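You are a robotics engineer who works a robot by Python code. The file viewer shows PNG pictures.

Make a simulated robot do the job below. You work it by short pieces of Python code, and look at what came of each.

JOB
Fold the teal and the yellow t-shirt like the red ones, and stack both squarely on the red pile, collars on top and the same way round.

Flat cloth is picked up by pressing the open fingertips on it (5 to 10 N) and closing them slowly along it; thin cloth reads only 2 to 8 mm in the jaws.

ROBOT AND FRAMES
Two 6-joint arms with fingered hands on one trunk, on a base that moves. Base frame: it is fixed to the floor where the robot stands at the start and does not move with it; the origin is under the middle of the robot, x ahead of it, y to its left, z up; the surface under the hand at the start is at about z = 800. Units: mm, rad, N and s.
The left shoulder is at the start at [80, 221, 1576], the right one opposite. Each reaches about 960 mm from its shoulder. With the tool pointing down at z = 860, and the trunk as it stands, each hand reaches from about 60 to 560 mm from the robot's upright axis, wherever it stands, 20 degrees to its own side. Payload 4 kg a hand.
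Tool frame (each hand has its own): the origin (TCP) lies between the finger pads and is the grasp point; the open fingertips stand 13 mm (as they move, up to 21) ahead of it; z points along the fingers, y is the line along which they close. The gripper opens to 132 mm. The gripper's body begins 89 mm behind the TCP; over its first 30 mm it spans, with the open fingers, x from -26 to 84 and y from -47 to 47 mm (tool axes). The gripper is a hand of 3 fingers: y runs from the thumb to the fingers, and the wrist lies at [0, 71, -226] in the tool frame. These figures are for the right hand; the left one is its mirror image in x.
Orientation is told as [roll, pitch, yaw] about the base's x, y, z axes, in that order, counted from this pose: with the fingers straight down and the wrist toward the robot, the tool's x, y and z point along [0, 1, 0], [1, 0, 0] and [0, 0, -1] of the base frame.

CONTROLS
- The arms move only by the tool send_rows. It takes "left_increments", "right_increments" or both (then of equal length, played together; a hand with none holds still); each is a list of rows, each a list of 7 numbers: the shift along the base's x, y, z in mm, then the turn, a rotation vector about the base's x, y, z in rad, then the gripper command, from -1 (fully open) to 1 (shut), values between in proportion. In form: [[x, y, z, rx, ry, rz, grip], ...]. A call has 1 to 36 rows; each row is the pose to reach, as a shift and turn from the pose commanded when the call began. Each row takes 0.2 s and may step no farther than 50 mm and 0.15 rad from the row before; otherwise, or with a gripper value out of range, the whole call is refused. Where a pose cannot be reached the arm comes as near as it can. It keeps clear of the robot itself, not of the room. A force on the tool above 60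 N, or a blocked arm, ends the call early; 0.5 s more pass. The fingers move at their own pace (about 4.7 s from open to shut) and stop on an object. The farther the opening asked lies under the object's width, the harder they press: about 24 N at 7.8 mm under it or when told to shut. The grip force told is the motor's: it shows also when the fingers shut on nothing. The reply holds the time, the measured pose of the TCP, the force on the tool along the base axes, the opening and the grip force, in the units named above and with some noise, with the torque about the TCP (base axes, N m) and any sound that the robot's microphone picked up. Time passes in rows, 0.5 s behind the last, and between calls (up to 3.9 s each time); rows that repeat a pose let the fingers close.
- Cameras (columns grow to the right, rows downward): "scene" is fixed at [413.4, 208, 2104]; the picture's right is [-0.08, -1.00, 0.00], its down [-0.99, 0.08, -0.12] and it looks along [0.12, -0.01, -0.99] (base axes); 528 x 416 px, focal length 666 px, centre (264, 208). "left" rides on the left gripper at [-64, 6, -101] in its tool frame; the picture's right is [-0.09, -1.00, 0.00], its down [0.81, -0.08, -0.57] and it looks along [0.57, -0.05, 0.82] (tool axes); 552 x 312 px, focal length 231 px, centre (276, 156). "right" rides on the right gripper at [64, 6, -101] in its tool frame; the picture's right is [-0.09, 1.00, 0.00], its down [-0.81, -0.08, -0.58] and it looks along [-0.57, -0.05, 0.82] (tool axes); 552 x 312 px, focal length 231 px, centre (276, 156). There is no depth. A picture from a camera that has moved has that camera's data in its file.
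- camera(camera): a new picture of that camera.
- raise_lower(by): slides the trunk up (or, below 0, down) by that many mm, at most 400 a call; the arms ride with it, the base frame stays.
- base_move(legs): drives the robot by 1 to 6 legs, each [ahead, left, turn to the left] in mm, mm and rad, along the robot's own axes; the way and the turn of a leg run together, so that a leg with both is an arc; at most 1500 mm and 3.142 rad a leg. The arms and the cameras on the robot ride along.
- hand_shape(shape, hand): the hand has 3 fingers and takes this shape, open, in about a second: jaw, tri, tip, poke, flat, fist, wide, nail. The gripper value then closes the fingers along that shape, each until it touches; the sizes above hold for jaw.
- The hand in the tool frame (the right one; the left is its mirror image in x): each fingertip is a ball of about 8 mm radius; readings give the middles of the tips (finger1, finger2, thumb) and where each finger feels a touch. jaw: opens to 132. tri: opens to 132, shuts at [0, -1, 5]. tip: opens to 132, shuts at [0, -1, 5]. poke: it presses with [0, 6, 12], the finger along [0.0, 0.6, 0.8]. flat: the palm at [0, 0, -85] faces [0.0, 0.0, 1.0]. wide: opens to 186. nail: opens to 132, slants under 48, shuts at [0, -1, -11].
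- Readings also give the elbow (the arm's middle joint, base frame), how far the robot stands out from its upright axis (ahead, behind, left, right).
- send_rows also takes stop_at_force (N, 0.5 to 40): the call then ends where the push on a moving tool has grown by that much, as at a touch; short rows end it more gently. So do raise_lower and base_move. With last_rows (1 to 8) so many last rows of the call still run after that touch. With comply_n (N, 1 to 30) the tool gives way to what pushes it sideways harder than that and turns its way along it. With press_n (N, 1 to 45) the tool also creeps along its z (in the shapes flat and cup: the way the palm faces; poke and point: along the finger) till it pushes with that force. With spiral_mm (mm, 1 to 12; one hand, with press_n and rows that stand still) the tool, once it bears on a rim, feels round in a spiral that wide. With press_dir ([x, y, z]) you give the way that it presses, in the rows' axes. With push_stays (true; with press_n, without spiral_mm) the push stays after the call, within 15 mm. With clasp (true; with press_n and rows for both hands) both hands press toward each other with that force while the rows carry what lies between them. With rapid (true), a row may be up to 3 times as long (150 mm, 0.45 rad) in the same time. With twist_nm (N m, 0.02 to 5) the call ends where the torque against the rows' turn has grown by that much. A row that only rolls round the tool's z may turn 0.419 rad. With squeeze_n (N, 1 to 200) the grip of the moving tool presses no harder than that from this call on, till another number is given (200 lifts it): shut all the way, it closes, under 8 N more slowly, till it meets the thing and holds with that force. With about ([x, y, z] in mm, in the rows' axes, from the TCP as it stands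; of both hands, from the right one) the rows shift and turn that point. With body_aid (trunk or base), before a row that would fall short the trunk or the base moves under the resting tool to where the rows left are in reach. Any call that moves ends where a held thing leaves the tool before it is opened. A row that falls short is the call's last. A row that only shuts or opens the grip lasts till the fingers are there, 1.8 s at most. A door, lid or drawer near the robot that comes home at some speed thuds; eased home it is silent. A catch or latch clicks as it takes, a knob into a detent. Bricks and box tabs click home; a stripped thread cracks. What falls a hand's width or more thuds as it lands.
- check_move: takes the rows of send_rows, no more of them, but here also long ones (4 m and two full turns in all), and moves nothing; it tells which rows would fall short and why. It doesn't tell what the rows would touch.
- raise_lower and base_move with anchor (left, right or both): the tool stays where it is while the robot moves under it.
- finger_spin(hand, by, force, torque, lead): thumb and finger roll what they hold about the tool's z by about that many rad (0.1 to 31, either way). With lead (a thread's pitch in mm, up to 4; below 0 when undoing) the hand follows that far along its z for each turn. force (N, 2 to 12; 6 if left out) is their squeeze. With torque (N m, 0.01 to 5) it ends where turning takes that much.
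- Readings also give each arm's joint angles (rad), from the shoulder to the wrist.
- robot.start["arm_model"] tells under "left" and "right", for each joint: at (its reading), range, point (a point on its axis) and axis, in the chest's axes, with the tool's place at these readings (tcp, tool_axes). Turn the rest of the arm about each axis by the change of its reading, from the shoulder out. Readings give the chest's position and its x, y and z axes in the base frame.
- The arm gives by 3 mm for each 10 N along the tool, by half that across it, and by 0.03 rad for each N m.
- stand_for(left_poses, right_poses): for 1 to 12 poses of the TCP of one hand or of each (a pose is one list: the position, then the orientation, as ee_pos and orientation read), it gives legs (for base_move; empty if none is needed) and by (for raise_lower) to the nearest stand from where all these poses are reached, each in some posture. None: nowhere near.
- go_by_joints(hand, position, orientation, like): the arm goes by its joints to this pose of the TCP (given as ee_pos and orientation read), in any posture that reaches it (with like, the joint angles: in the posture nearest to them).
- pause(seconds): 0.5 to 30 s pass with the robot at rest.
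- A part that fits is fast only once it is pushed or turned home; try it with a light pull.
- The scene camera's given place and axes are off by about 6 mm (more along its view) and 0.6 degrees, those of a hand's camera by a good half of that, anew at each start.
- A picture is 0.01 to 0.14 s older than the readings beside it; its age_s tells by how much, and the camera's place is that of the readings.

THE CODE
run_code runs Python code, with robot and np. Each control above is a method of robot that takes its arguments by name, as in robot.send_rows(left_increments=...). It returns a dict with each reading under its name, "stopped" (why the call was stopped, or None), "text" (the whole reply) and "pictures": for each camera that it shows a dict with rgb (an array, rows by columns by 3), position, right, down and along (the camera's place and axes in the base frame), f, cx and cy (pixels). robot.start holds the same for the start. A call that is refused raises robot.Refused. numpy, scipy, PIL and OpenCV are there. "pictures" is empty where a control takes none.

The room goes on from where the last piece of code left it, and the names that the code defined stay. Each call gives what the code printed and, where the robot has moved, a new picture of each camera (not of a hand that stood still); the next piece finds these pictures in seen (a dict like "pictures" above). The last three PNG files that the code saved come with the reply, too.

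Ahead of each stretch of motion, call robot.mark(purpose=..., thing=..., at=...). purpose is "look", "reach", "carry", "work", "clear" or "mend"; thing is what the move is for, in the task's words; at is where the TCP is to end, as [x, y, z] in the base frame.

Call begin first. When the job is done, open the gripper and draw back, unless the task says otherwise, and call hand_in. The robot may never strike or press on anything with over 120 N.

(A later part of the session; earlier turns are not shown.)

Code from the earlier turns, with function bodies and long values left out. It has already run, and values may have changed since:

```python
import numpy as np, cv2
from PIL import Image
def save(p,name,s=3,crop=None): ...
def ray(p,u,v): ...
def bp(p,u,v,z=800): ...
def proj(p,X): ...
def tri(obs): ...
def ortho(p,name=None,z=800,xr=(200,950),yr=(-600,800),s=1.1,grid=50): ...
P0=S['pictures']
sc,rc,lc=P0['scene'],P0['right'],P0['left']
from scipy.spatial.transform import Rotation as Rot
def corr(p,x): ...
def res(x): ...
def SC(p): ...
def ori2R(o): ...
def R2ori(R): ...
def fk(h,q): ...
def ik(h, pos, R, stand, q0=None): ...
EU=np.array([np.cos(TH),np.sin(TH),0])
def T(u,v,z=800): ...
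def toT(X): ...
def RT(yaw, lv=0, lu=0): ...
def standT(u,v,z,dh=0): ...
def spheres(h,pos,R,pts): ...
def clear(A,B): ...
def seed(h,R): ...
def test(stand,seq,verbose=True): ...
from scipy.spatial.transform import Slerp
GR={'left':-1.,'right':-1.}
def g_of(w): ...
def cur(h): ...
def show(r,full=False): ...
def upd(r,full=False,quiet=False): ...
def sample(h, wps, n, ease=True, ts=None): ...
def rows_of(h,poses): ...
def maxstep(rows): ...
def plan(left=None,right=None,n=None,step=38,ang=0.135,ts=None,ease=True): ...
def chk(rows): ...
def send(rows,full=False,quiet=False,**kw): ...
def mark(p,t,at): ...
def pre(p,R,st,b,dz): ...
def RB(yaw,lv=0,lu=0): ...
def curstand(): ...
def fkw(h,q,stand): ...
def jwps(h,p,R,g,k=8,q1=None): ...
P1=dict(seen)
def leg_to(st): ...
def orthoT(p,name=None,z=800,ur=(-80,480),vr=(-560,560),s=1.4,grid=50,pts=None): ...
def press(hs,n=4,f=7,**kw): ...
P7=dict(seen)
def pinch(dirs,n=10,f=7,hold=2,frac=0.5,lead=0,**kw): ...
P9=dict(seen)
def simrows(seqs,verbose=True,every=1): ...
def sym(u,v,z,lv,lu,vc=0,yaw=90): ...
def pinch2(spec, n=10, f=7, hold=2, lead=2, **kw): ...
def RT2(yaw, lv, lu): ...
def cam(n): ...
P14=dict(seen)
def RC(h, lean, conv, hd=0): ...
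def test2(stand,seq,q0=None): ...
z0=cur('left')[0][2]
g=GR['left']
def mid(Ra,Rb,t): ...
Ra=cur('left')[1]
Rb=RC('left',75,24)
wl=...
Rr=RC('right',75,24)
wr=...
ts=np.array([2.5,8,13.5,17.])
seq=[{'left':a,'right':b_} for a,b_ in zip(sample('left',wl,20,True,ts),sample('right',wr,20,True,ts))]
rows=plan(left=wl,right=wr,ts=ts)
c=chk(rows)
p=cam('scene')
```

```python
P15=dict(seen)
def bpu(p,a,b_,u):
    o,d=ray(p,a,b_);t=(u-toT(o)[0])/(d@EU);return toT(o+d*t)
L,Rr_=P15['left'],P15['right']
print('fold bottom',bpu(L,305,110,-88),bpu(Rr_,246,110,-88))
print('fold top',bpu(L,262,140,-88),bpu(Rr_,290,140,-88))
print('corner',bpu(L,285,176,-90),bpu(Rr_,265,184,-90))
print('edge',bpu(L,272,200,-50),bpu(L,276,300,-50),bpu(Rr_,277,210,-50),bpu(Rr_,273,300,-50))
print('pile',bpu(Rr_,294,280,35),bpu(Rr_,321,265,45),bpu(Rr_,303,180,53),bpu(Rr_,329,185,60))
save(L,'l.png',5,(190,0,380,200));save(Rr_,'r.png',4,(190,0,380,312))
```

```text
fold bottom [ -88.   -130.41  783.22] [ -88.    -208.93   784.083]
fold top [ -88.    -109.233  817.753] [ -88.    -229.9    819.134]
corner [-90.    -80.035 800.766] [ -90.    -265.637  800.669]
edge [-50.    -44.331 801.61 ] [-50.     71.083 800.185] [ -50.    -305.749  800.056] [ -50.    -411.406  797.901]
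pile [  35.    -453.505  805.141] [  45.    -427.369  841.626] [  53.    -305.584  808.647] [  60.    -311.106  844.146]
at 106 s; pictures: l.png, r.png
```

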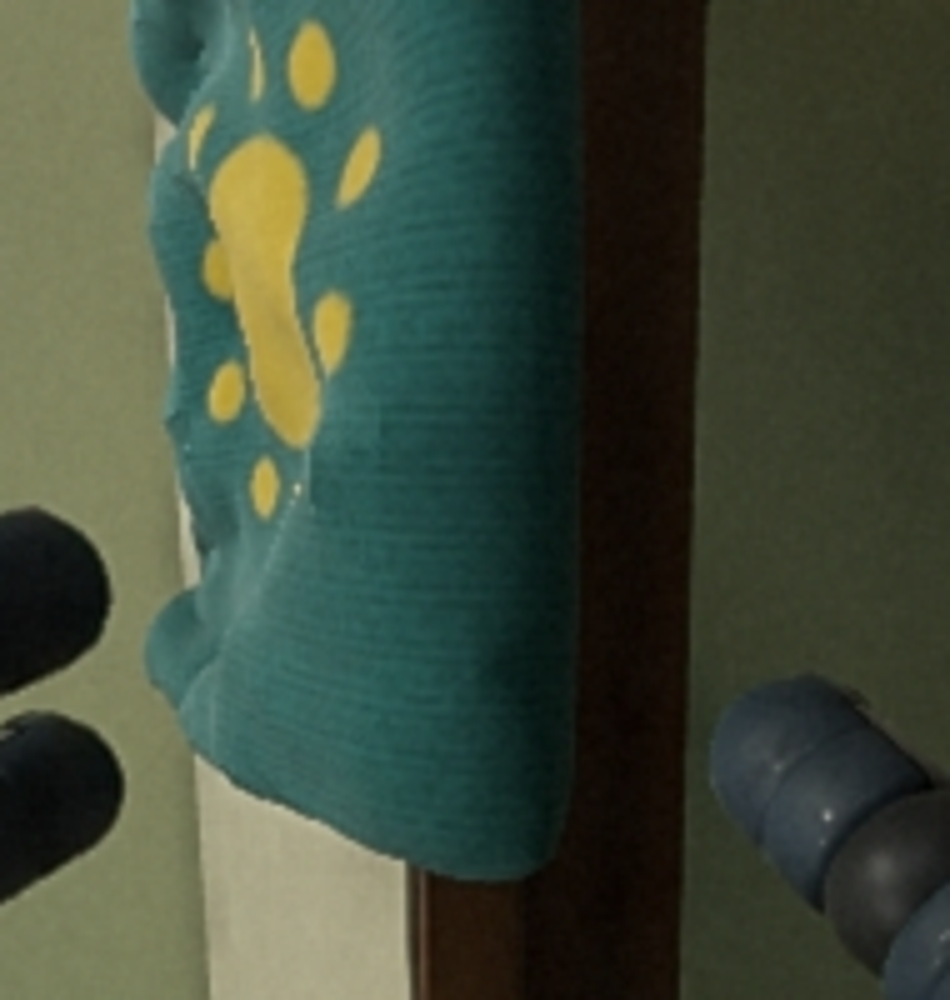

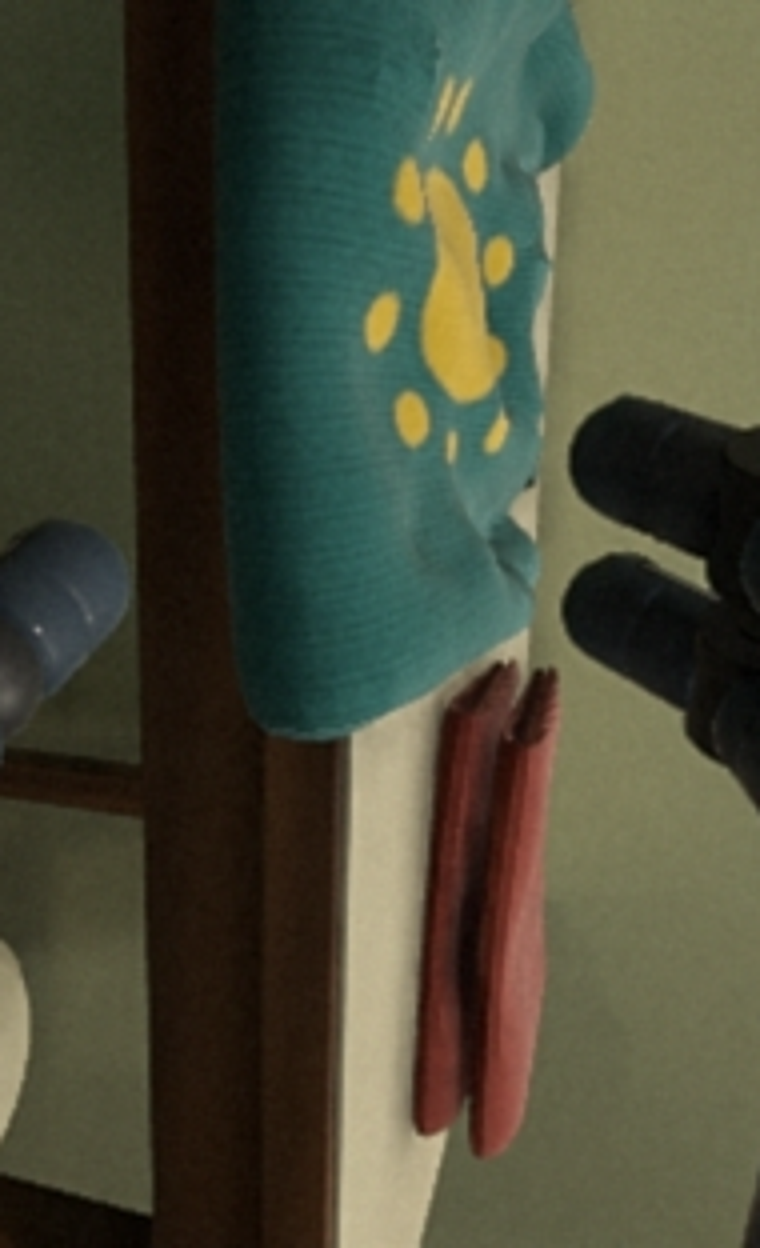

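```python
mark('reach','teal t-shirt, folded edge',T(-69,-115,805))
g=g_of(62)
wl=[(T(-120,-114,807),RC('left',75,24),g),(T(-69,-115,804),RC('left',75,24),g)]
wr=[(T(-120,-228,807),RC('right',75,24),g),(T(-69,-229,804),RC('right',75,24),g)]
rows=plan(left=wl,right=wr,n=6)
c=chk(rows)
if 'short' not in c['text']:
    r=send(rows,quiet=True)
    print(r['stopped'],r['left_wrist_force'],r['right_wrist_force'])
    mark('work','teal t-shirt, clamp the folded edge',T(-69,-115,806))
    rows={h:[[0,0,2*min(1,i/10),0,0,0,float(min(1,g+(1-g)*i/11))] for i in range(1,15)] for h in('left','right')}
    r=send(rows,squeeze_n=12)
```

```text
rows [6, 6] check: every row is in reach
left fingertips at the last pose, as now bent (base frame): [[388.0, -93.0, 840.0], [395.0, -71.0, 840.0], [371.0, -76.0, 765.0]]
right fingertips at the last pose, as now bent (base frame): [[396.0, -173.0, 839.0], [408.0, -194.0, 839.0], [384.0, -194.0, 765.0]]
None [2.7, -0.4, -1.0] [-0.7, 2.3, -3.2]
t 111.7 stopped None base [-38.3, -233.4, 0.103] chest z 1479.2
  left T [ -69.4 -114.7  805.6] ori [0.002, -1.305, -0.318] F [2.6, -0.7, 0.4] w 10.8 gf 12.4 q [-0.16 -0.42  1.52  0.29 -0.53 -0.47]
  right T [ -69.1 -228.7  806.3] ori [-0.017, -1.311, 0.539] F [-0.2, 3.0, -2.8] w 12.3 gf 12.5 q [-0.69 -0.3   1.44 -0.29 -0.56  0.47]
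   left_mean force : [2.73, -0.69, 0.25]
   right_mean force : [-0.22, 3.07, -2.84]
   left joints allow a turn about the tool's z of : [2.618, -3.142]
   right joints allow a turn about the tool's z of : [2.443, -3.142]
at 112 s; pictures: scene, right, left
```

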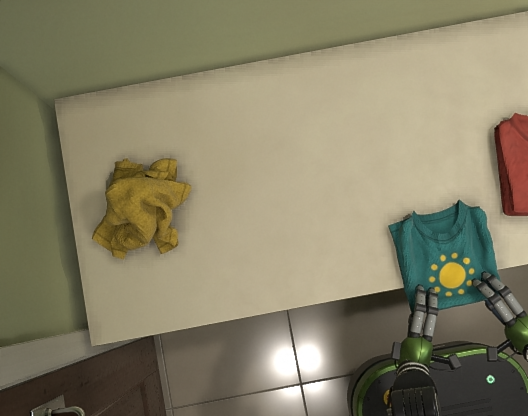

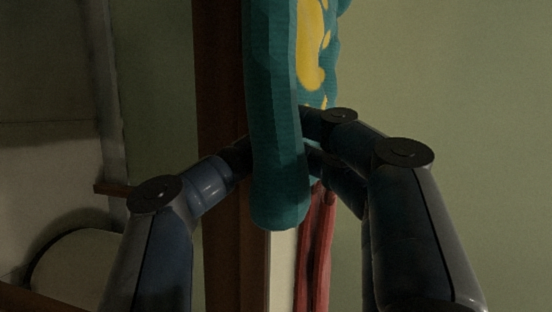

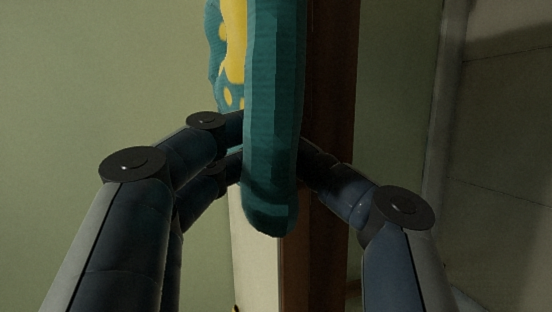

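```python
def pair(u,v,z,lean,hd=0,half=57,g=1,conv=24):
    e=np.array([-np.sin(np.radians(hd)),np.cos(np.radians(hd))])*half
    return (T(u+e[0],v+e[1],z),RC('left',lean,conv,hd),g),(T(u-e[0],v-e[1],z),RC('right',lean,conv,hd),g)
def go2(lst,run=True,**kw):
    pk={k:kw.pop(k) for k in('n','step','ts','ease','ang') if k in kw}
    rows=plan(left=[a for a,_ in lst],right=[b_ for _,b_ in lst],**pk)
    c=robot.check_move(**{h+'_increments':v for h,v in rows.items()})
    if 'short' in c['text']: print(c['text'][:700]);return None
    if run: return send(rows,**kw)
mark('carry','teal t-shirt, to the red pile',T(0,-180,1010))
r=go2([pair(-68,-172,850,78),pair(-45,-174,930,82),pair(0,-180,1005,84)],step=24)
```

```text
t 114.7 stopped None base [-38.3, -233.4, 0.103] chest z 1479.1
  left T [   0.8 -123.2 1005. ] ori [-0.059, -1.471, -0.251] F [3.0, -0.5, -1.4] w 9.0 gf 11.9 q [-0.13 -0.42  2.04  0.26 -0.88 -0.37]
  right T [   0.7 -237.4 1004.1] ori [0.042, -1.469, 0.485] F [-0.6, 2.8, -4.2] w 11.7 gf 12.2 q [-0.5  -0.34  1.98 -0.06 -0.87  0.09]
   left joints allow a turn about the tool's z of : [2.618, -3.142]
   right joints allow a turn about the tool's z of : [2.793, -2.967]
at 115 s; pictures: scene, right, left
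```

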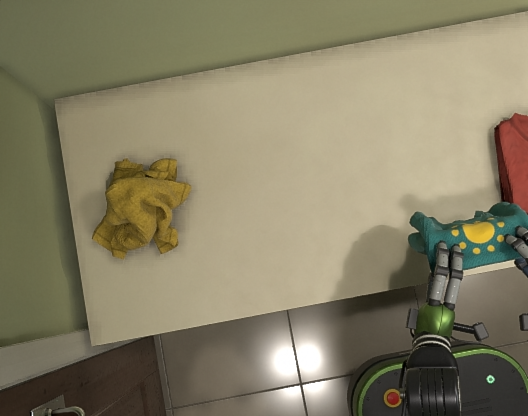

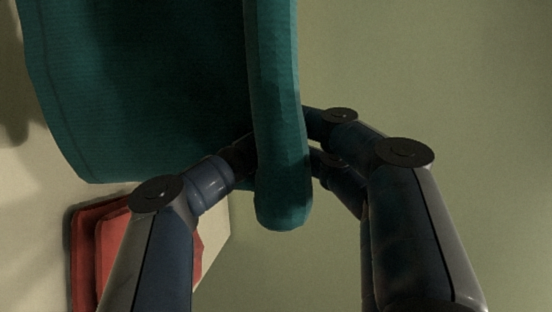

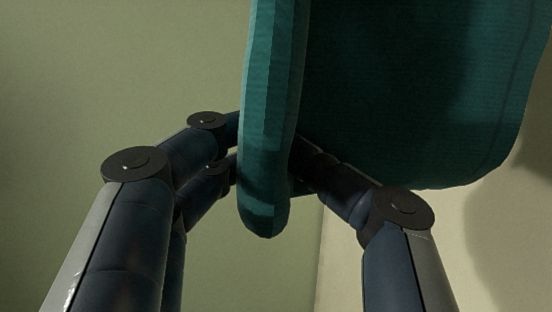

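```python
P16=dict(seen)
sp=SC(P16['scene'])
save(sp,'s.png',8,(395,170,528,300))
save(P16['left'],'l.png',3);save(P16['right'],'r.png',3)
X,e=tri([(P16['left'],503,168),(sp,408,216)]);print('hem corner L',toT(X),e)
for u in(30,50,70): print(u,bpu(P16['left'],503,168,u),bpu(P16['right'],85,183,u),bpu(P16['right'],20,10,u),bpu(P16['left'],551,30,u))
# pile corners from several right-camera views
print('near-left top',toT(tri([(rc,577/3,406/3),(P16['right'],96,224)])[0]))
print('far-right',toT(tri([(rc,905/3,597/3),(P1['right'],290+1318/8,50/8)])[0]))
print('near-right',toT(tri([(rc,655/3,602/3),(P1['right'],290+1000/8,995/8)])[0]))
```

```text
hem corner L [  78.472 -110.842  775.304] [array([ -8.3, -15.2]), array([-6.2,  5.3])]
30 [  30.    -106.881  825.79 ] [  30.    -267.118  853.915] [  30.    -146.115  832.738] [  30.    -205.008  815.05 ]
50 [  50.    -102.154  799.172] [  50.    -273.478  831.097] [  50.    -136.009  807.039] [  50.    -213.6    786.975]
70 [ 70.    -97.427 772.555] [  70.    -279.838  808.279] [  70.    -125.904  781.339] [  70.    -222.191  758.9  ]
near-left top [  53.867 -314.715  829.419]
far-right [ 205.482 -489.201  837.37 ]
near-right [  41.576 -469.21   829.181]
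at 115 s; pictures: s.png, l.png, r.png
```

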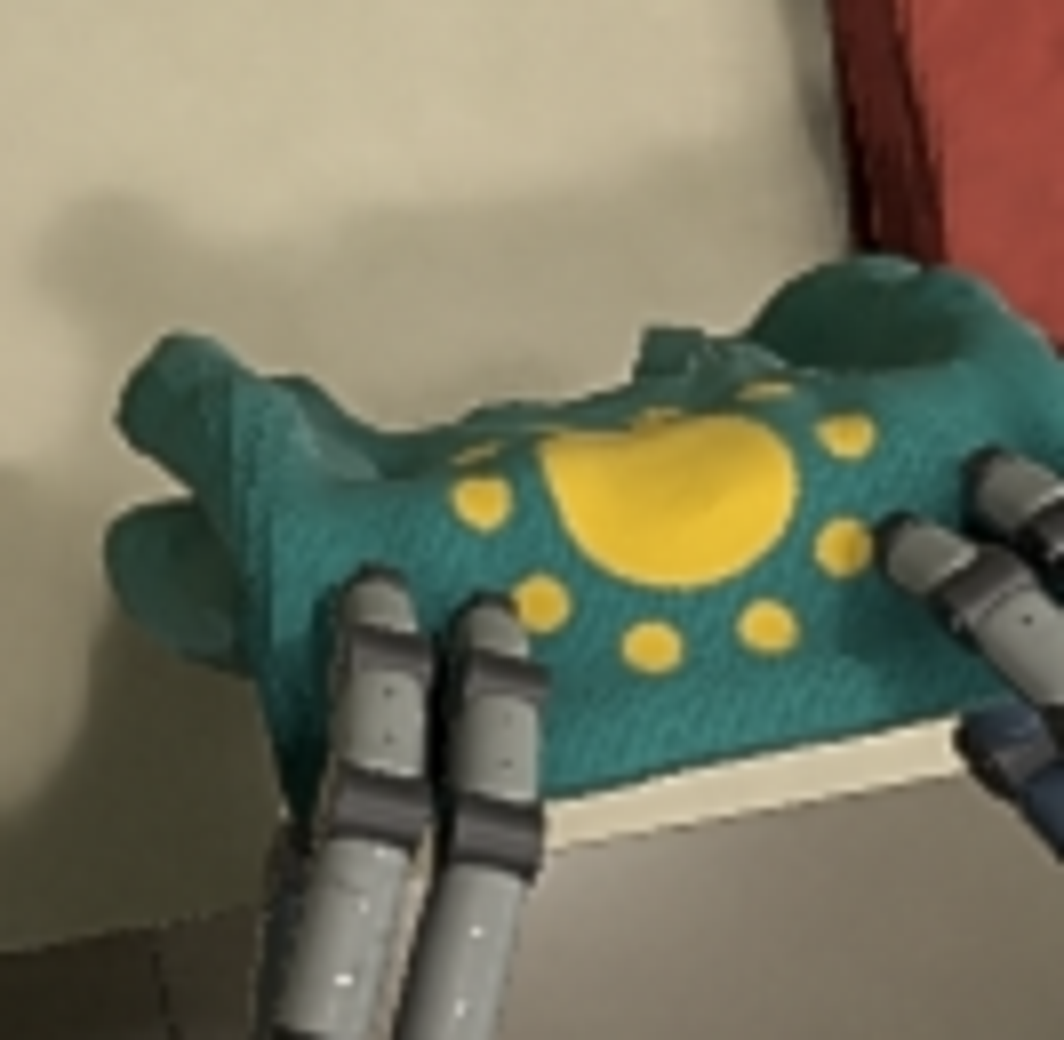

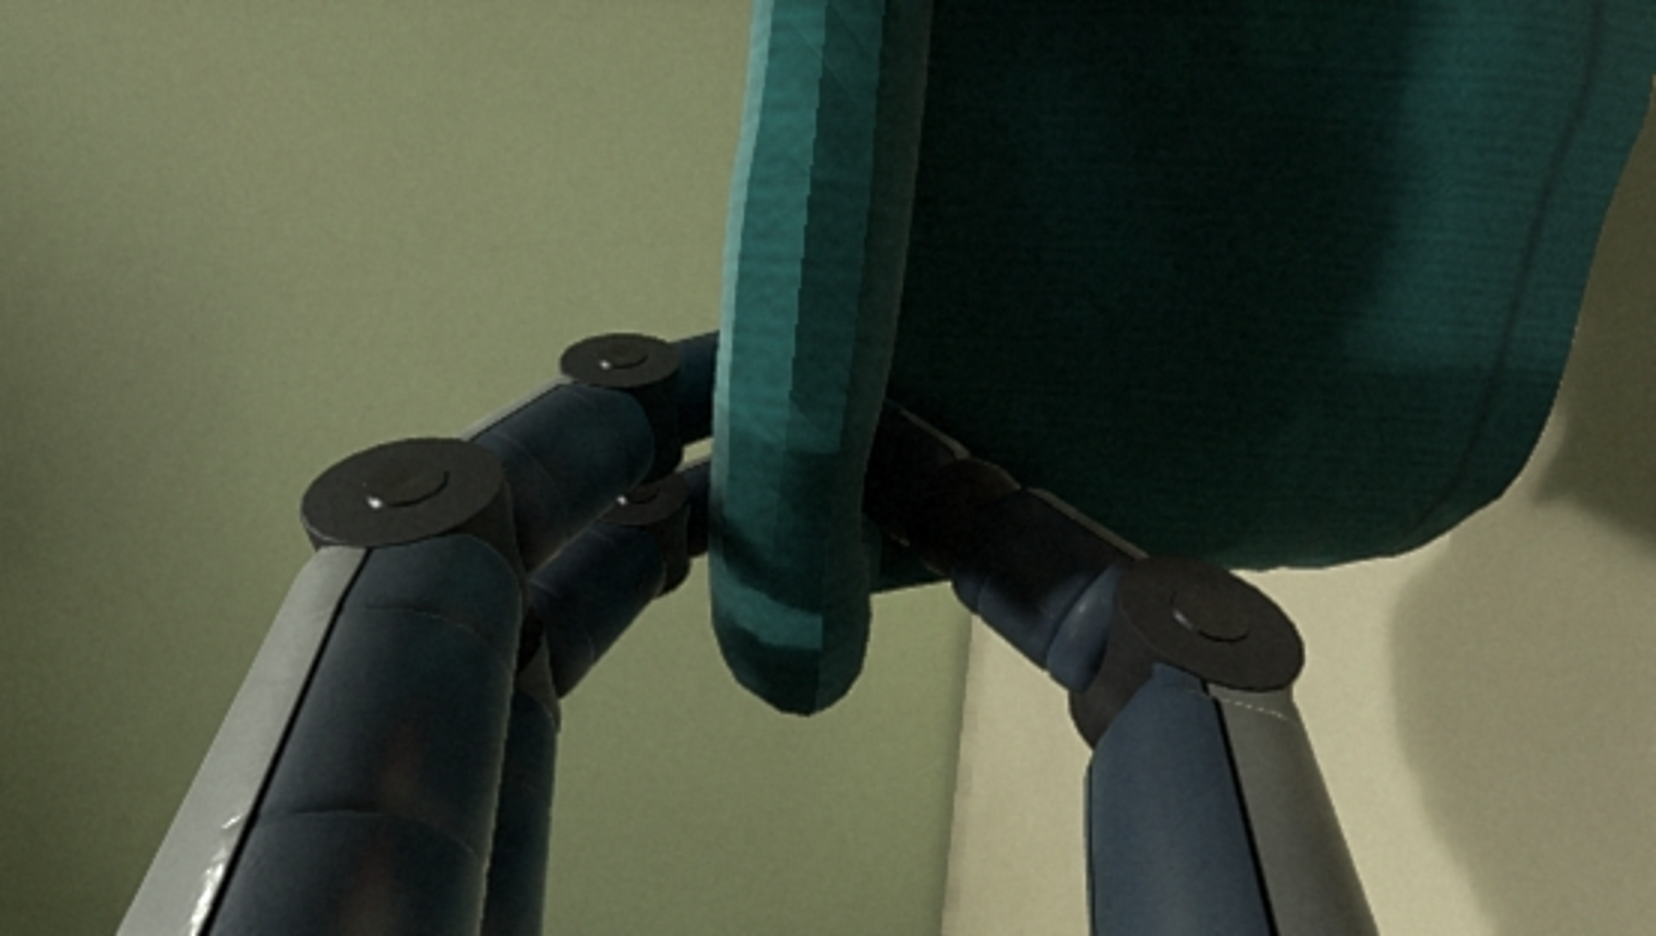

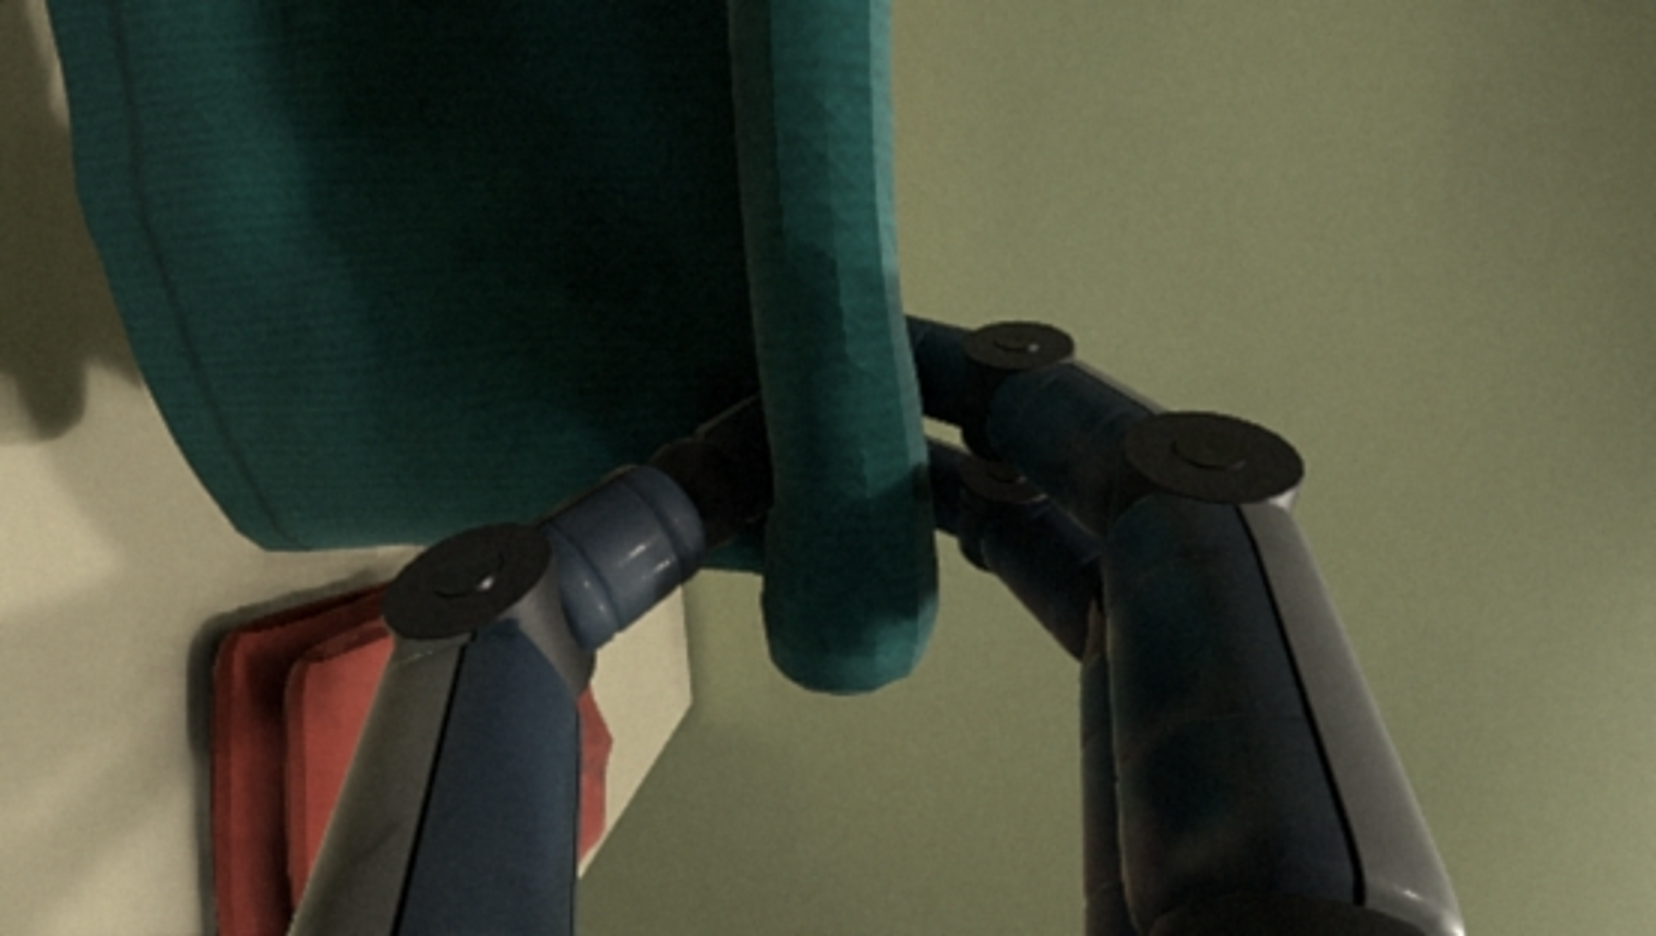

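```python
HD=-5.5
def pl(s,z,lean=84,**kw): # s: distance of TCP from pile's near edge along pile axis
    return pair(46+s*np.cos(np.radians(HD)),-390+s*np.sin(np.radians(HD)),z,lean,HD,**kw)
mark('carry','teal t-shirt, to the red pile',T(238,-408,985))
r=go2([pair(45,-235,1028,84,-1.5),pair(150,-360,1032,84,-4.5),pl(192,1020),pl(194,985)],step=26)
```

```text
t 120.8 stopped None base [-38.3, -233.4, 0.103] chest z 1479.1
  left T [ 244.9 -352.3  985.3] ori [0.061, -1.464, -0.473] F [2.9, -0.8, -1.1] w 9.0 gf 12.3 q [-0.46  0.44  1.02  0.05 -0.69 -0.08]
  right T [ 234.  -465.8  985.2] ori [-0.009, -1.468, 0.435] F [-0.2, 3.6, -3.6] w 11.4 gf 12.2 q [ 0.19  0.2   1.36  0.44 -0.91 -0.66]
   left joints allow a turn about the tool's z of : [1.92, -1.745]
   right joints allow a turn about the tool's z of : [3.316, -1.222]
at 121 s; pictures: scene, right, left
```

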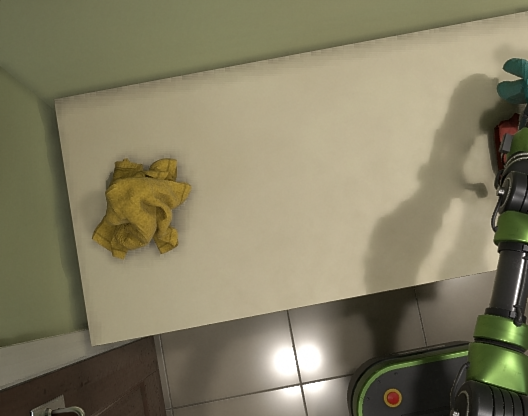

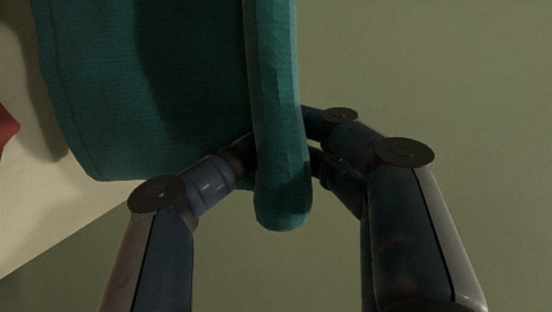

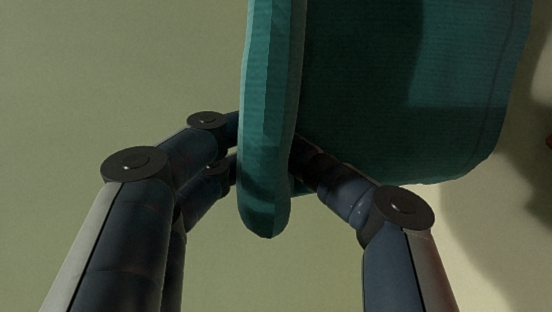

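```python
mark('carry','teal t-shirt, lay on the red pile',T(100,-395,888))
r=go2([pl(180,966),pl(140,946,83),pl(95,916,80),pl(56,888,76)],step=14)
```

```text
t 124.8 stopped None base [-38.3, -233.4, 0.103] chest z 1479.1
  left T [ 106.4 -337.8  888.3] ori [-0.018, -1.332, -0.393] F [3.1, -0.6, -0.9] w 9.0 gf 12.0 q [-0.58  0.14  1.24 -0.06 -0.75  0.1 ]
  right T [  96.  -451.2  888.9] ori [0.016, -1.327, 0.41] F [-0.2, 3.2, -2.8] w 11.4 gf 12.6 q [ 0.2  -0.1   1.52  0.39 -0.9  -0.69]
   left joints allow a turn about the tool's z of : [2.793, -2.618]
   right joints allow a turn about the tool's z of : [3.491, -1.222]
at 125 s; pictures: scene, right, left
```

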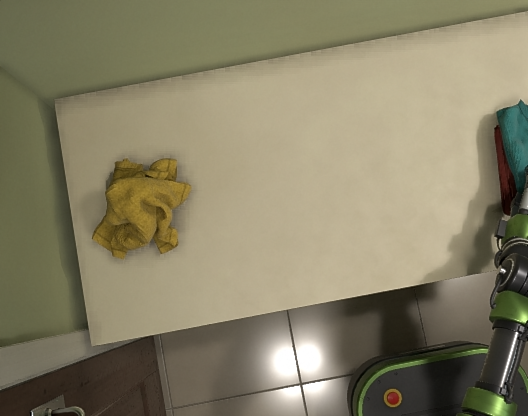

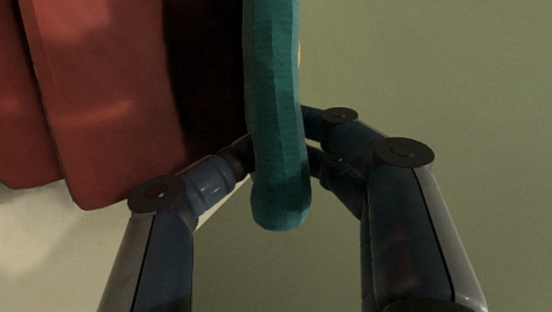

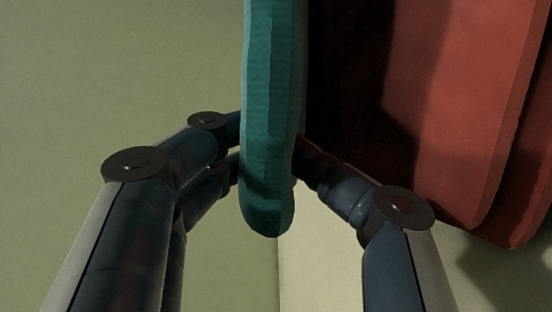

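```python
P17=dict(seen);L,Rr_=P17['left'],P17['right']
for z in(830,838):
    print(z,'red NL',toT(bp(L,472,230,z)).round(),'red NR',toT(bp(Rr_,82,210,z)).round(),'edge',toT(bp(L,540,20,z)).round(),toT(bp(Rr_,22,20,z)).round())
print('low red',toT(bp(L,512,249,810)).round(),toT(bp(Rr_,10,188,810)).round())
for u in(70,76): print('teal corners',bpu(L,268,237,u+6),bpu(Rr_,280,231,u-10))
orthoT(SC(P17['scene']),'s.png',ur=(0,330),vr=(-420,-250),s=3.5,z=850,grid=20);None
```

```text
830 red NL [  50. -307.  830.] red NR [  39. -465.  830.] edge [  36. -374.  830.] [  38. -403.  830.]
838 red NL [  45. -311.  838.] red NR [  34. -461.  838.] edge [  32. -372.  838.] [  33. -404.  838.]
low red [  49. -297.  810.] [  31. -455.  810.]
teal corners [  76.    -303.764  901.033] [  60.    -477.313  900.527]
teal corners [  82.    -300.822  899.801] [  66.    -481.713  898.983]
at 125 s; pictures: s.png
```

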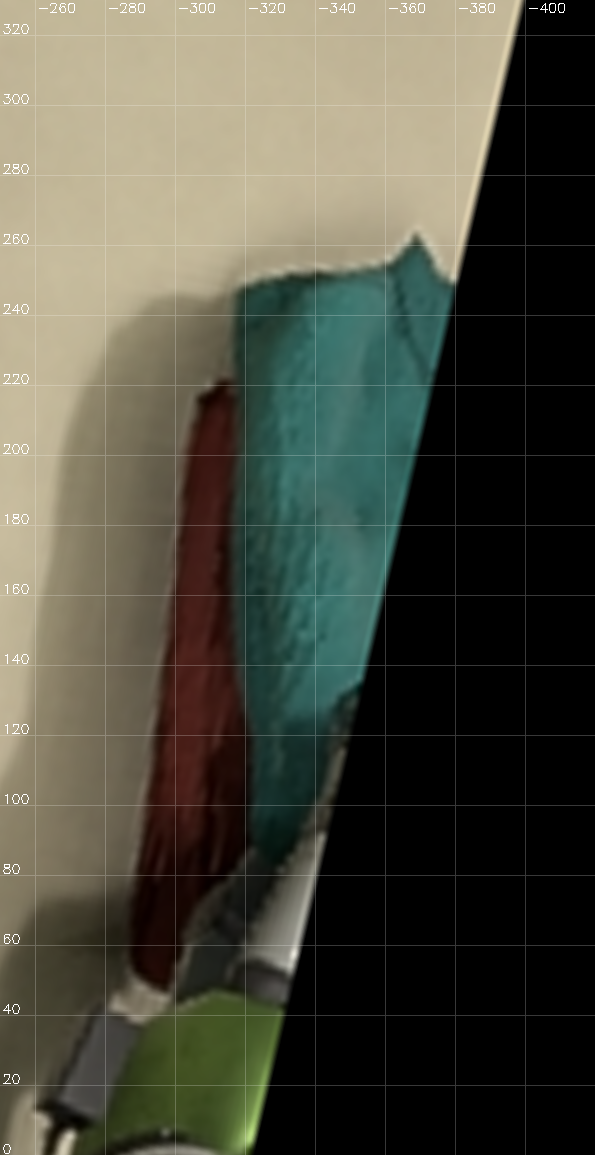

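```python
mark('carry','teal t-shirt, lay on the red pile',T(76,-388,866))
r=go2([pair(86,-390.5,876,72,HD),pair(76,-388.5,866,68,HD)],n=6,stop_at_force=6)
```

```text
t 127.0 stopped None base [-38.3, -233.4, 0.103] chest z 1479.2
  left T [  81.3 -332.4  866.9] ori [0.007, -1.183, -0.415] F [3.1, -0.3, 2.1] w 8.7 gf 11.9 q [-0.6   0.13  1.28 -0.06 -0.92  0.11]
  right T [  70.4 -445.3  866.1] ori [-0.01, -1.183, 0.44] F [-0.2, 2.6, -1.2] w 10.8 gf 6.5 q [ 0.17 -0.13  1.56  0.26 -1.01 -0.59]
   left_touch : [None, None, [0.2, -38.4, -19.4]]
   right_touch : [None, None, [-0.7, -36.6, -17.8]]
   left joints allow a turn about the tool's z of : [2.967, -2.618]
   right joints allow a turn about the tool's z of : [3.491, -2.094]
at 127 s; pictures: scene, right, left
```

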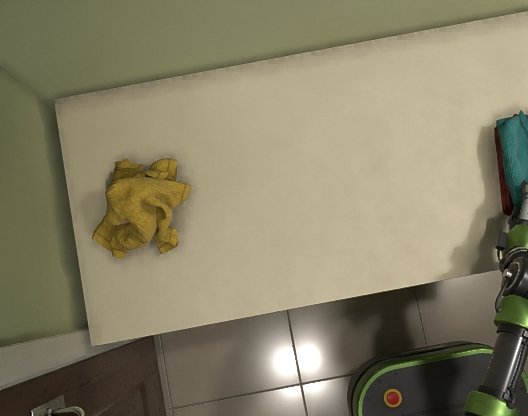

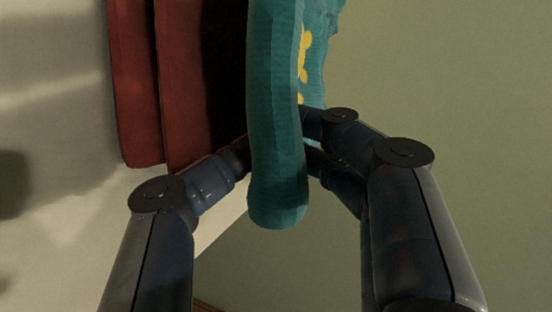

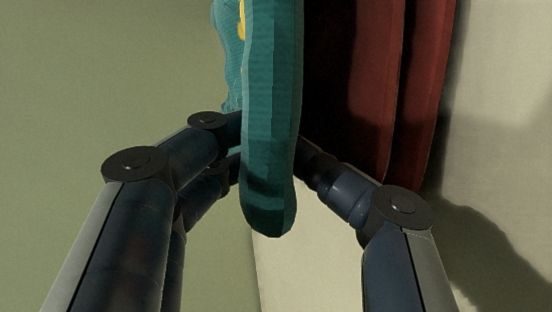

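```python
mark('clear','teal t-shirt on the pile',T(45,-265,885))
lst=[pair(77,-388.5,874,68,HD,57,g_of(24)),pair(77,-388.5,881,68,HD,59,g_of(42)),pair(64,-387.3,882,68,HD,100,g_of(44)),pair(40,-385,890,66,HD,122,g_of(44))]
r=go2(lst,n=14,ts=np.array([3,6,11,14.]),ease=False)
p=cam('scene');orthoT(SC(p),'s.png',ur=(0,330),vr=(-420,-250),s=3.5,z=850,grid=20);None
```

```text
t 130.9 stopped None base [-38.3, -233.4, 0.103] chest z 1479.1
  left T [  51.9 -262.8  889. ] ori [0.0, -1.148, -0.41] F [2.3, -0.4, -1.1] w 42.9 gf 0.0 q [-0.49 -0.05  1.56  0.01 -1.06 -0.03]
  right T [  28.2 -505.9  889.1] ori [0.005, -1.155, 0.422] F [-0.2, 2.4, -3.5] w 42.6 gf 0.2 q [ 0.39 -0.2   1.71  0.32 -1.17 -0.78]
   left joints allow a turn about the tool's z of : [2.793, -2.967]
   right joints allow a turn about the tool's z of : [4.014, -1.396]
at 131 s; pictures: scene, right, left, s.png
```

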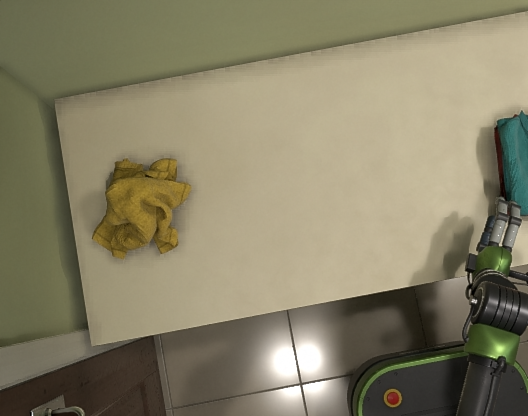

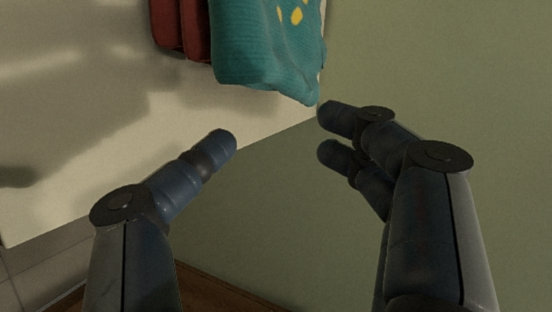

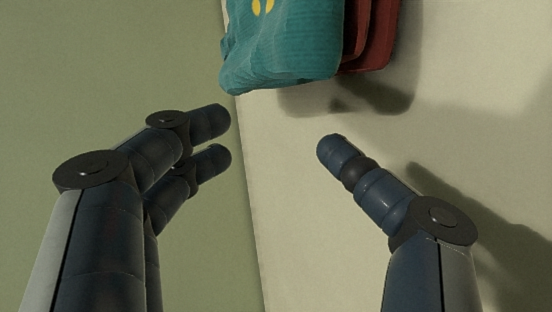

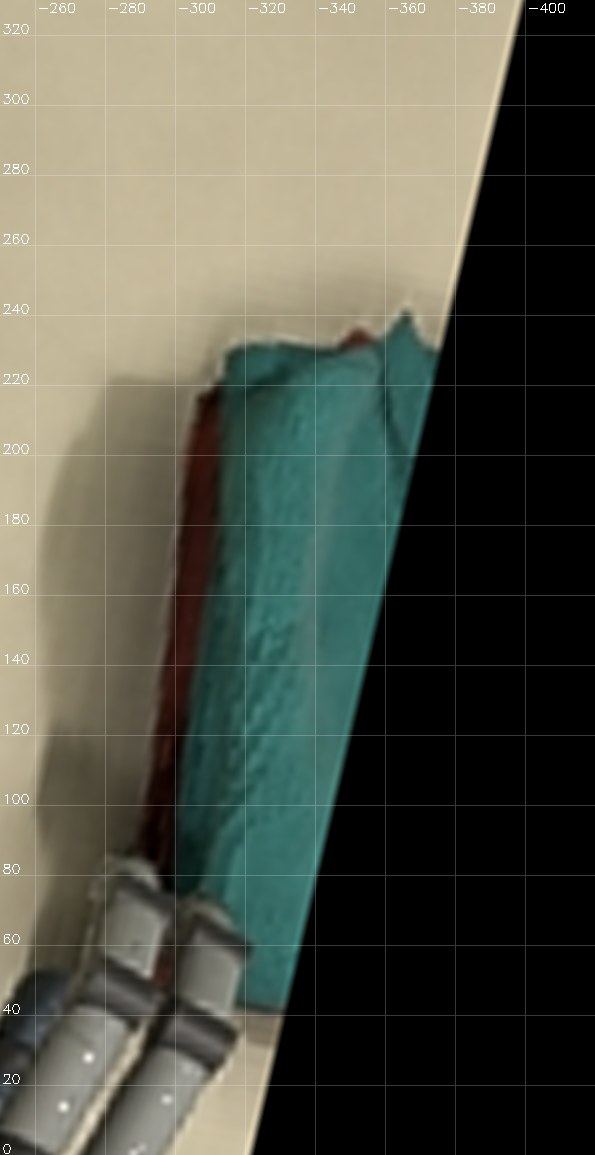

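```python
mark('clear','teal t-shirt on the pile',T(165,-415,1010))
Rl0,Rr0=cur('left')[1],cur('right')[1]
Rl1,Rr1=RT2(90,0,-12),RT2(-90,0,-8)
wl=[(T(45,-245,950),mid(Rl0,Rl1,0.3),g_of(44)),(T(90,-190,1000),Rl1,g_of(44))]
wr=[(T(45,-490,965),mid(Rr0,Rr1,0.3),g_of(70)),(T(175,-412,1010),Rr1,g_of(120))]
ts=np.array([3,10.])
seq=[{'left':a,'right':b_} for a,b_ in zip(sample('left',wl,16,True,ts),sample('right',wr,16,True,ts))]
simrows(seq,every=2)
rows=plan(left=wl,right=wr,ts=ts)
c=chk(rows)
if 'short' not in c['text']: r=send(rows)
```

```text
0  l e=0 q=[-0.5  -0.06  1.58  0.02 -1.08  0.  ] wall=381 wr=[-102. -177. 1050.] r e=0 q=[ 0.39 -0.21  1.73  0.31 -1.19 -0.75] wall=404 wr=[-139. -560. 1050.] clr 160
2  l e=0 q=[-0.51 -0.06  1.68  0.05 -1.22  0.21] wall=385 wr=[-103. -183. 1082.] r e=0 q=[ 0.32 -0.21  1.85  0.27 -1.36 -0.47] wall=400 wr=[-128. -545. 1092.] clr 137
4  l e=0 q=[-0.52 -0.03  1.78  0.14 -1.4   0.53] wall=387 wr=[ -95. -189. 1127.] r e=0 q=[ 0.23 -0.14  1.95  0.27 -1.61 -0.04] wall=390 wr=[ -99. -523. 1147.] clr 112
6  l e=0 q=[-0.49  0.02  1.82  0.24 -1.51  0.83] wall=385 wr=[ -76. -188. 1159.] r e=0 q=[ 0.16 -0.04  1.94  0.33 -1.77  0.37] wall=375 wr=[ -61. -506. 1181.] clr 103
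8  l e=0 q=[-0.44  0.08  1.82  0.35 -1.58  1.13] wall=379 wr=[ -50. -180. 1187.] r e=0 q=[ 0.11  0.1   1.86  0.43 -1.87  0.76] wall=352 wr=[ -13. -494. 1207.] clr 113
10  l e=0 q=[-0.37  0.16  1.79  0.46 -1.61  1.41] wall=365 wr=[ -18. -164. 1208.] r e=0 q=[ 0.08  0.25  1.72  0.54 -1.88  1.12] wall=308 wr=[  42. -487. 1226.] clr 128
12  l e=0 q=[-0.3   0.23  1.73  0.56 -1.59  1.68] wall=326 wr=[  18. -140. 1219.] r e=0 q=[ 0.07  0.41  1.51  0.65 -1.81  1.43] wall=248 wr=[ 101. -484. 1234.] clr 140
14  l e=0 q=[-0.25  0.28  1.67  0.62 -1.56  1.84] wall=302 wr=[  40. -122. 1221.] r e=0 q=[ 0.06  0.51  1.34  0.71 -1.73  1.6 ] wall=211 wr=[ 139. -483. 1234.] clr 149
rows [21, 21] check: every row is in reach
left fingertips at the last pose, as now bent (base frame): [[553.0, -105.0, 997.0], [529.0, -107.0, 992.0], [547.0, -167.0, 996.0]]
right fingertips at the last pose, as now bent (base frame): [[666.0, -377.0, 1007.0], [643.0, -379.0, 1003.0], [648.0, -318.0, 1006.0]]
t 135.8 stopped None base [-38.3, -233.4, 0.103] chest z 1479.1
  left T [  90.1 -190.2 1000.3] ori [-0.211, -0.005, 1.679] F [0.9, -0.6, -0.6] w 42.9 gf 0.1 q [-0.24  0.29  1.67  0.62 -1.56  1.86]
  right T [ 175.3 -412.6 1010.3] ori [0.138, 0.002, -1.461] F [-0.7, 1.3, 0.5] w 120.6 gf 0.1 q [ 0.06  0.54  1.31  0.72 -1.72  1.61]
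   left joints allow a turn about the tool's z of : [0.698, -1.047]
   right joints allow a turn about the tool's z of : [1.396, -0.524]
at 136 s; pictures: scene, right, left
```

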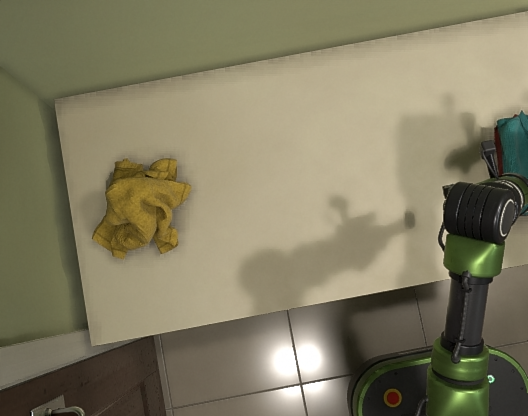

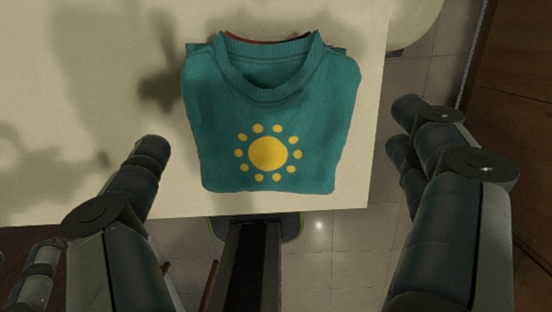

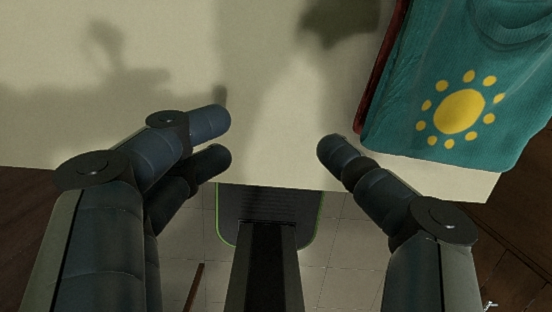

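```python
P18=dict(seen);L,Rr_=P18['left'],P18['right']
red=[(50,-307),(39,-465),(205,-489),(226,-324)]
orthoT(Rr_,'r.png',ur=(0,280),vr=(-530,-260),s=4,z=862,grid=20,pts=red)
save(L,'l.png',6,(340,0,552,190))
for n,a,b_ in[('sun',(459,111),(267,153)),('dot',(468,77),(258,129)),('dot2',(449,144),(259,178)),('dot3',(489,79),(278,129))]:
    X,e=tri([(L,*a),(Rr_,*b_)]);print(n,toT(X),e)
```

```text
sun [  97.67  -393.445  861.943] [array([-0.2, -1. ]), array([0.4, 0.9])]
dot [ 132.214 -386.381  865.226] [array([-0. , -0.4]), array([0.1, 0.3])]
dot2 [  67.1   -381.995  876.998] [array([-1.2, -4.3]), array([1.3, 3.6])]
dot3 [ 131.426 -409.392  865.587] [array([0.2, 0.6]), array([-0.2, -0.5])]
at 136 s; pictures: r.png, l.png
```

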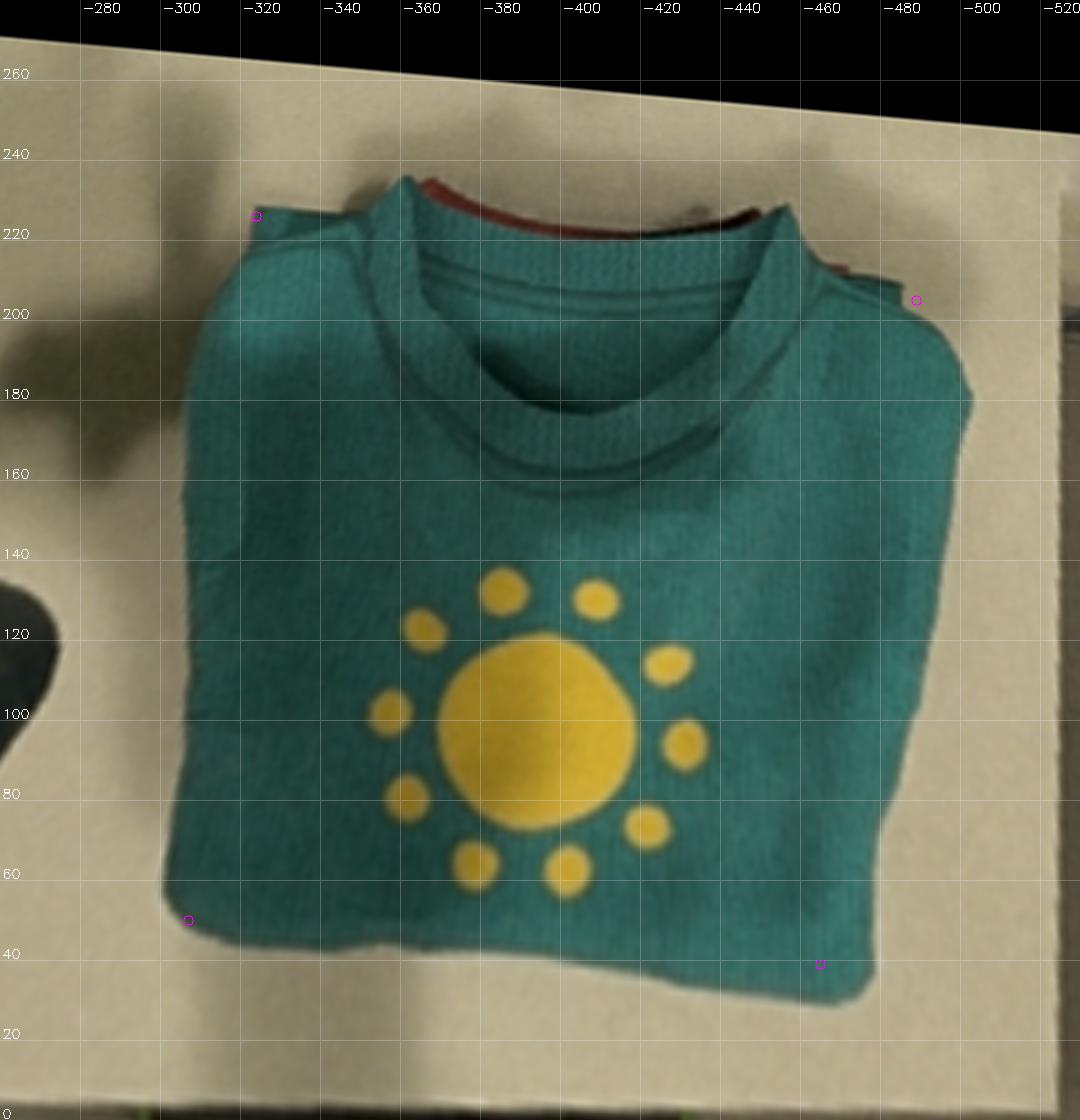

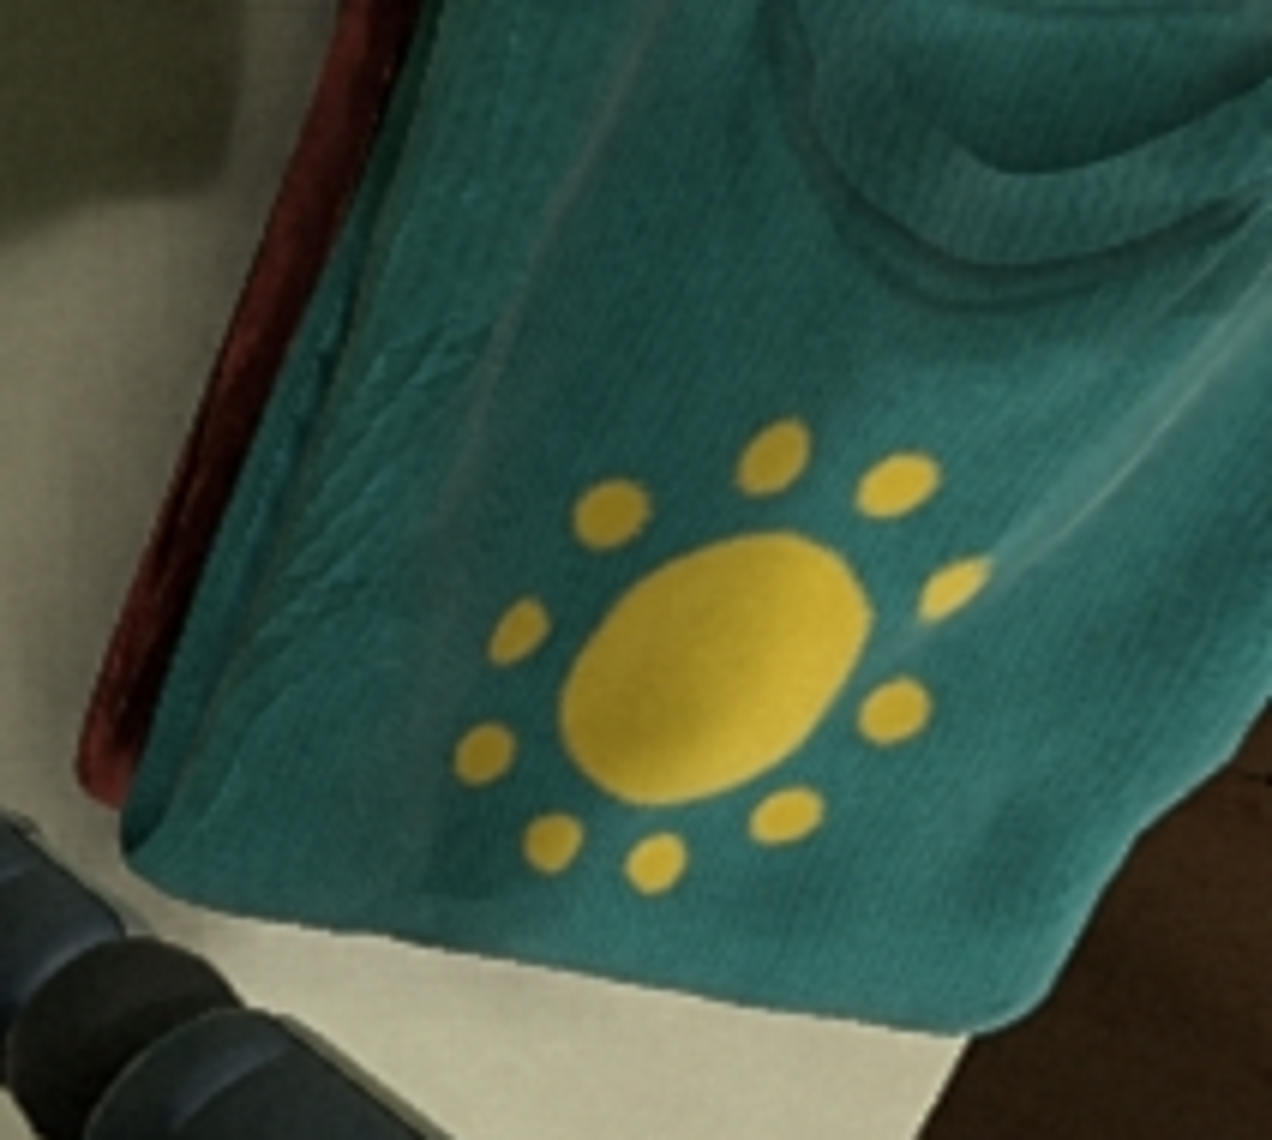

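```python
# average many scene frames for a cleaner view of the heap
fr=[np.asarray(P['scene']['rgb'],float) for P in (P14,P15,P16,P17,P18)]+[np.asarray(cam('scene')['rgb'],float) for i in range(6)]
av=np.mean(fr,0)
def enh(im,s,crop,gain=1.5,sharp=1.0):
    a=np.asarray(im,np.float32)[crop[1]:crop[3],crop[0]:crop[2]]
    a=cv2.resize(a,None,fx=s,fy=s,interpolation=cv2.INTER_LANCZOS4)
    a=a+sharp*(a-cv2.GaussianBlur(a,(0,0),s*1.2))
    return np.clip(a*gain,0,255).astype(np.uint8)
Image.fromarray(enh(av,10,(85,150,200,265),1.3)).save('s.png')
ims=[enh(P9['left']['rgb'],5,(0,15,110,185),1.5,0.5),enh(P7['left']['rgb'],5,(0,90,110,260),1.5,0.5),enh(P0['left']['rgb'],5,(320,140,430,310),1.5,0.5)]
Image.fromarray(np.hstack(ims)).save('l.png')
```

```text
at 136 s; pictures: s.png, l.png
```

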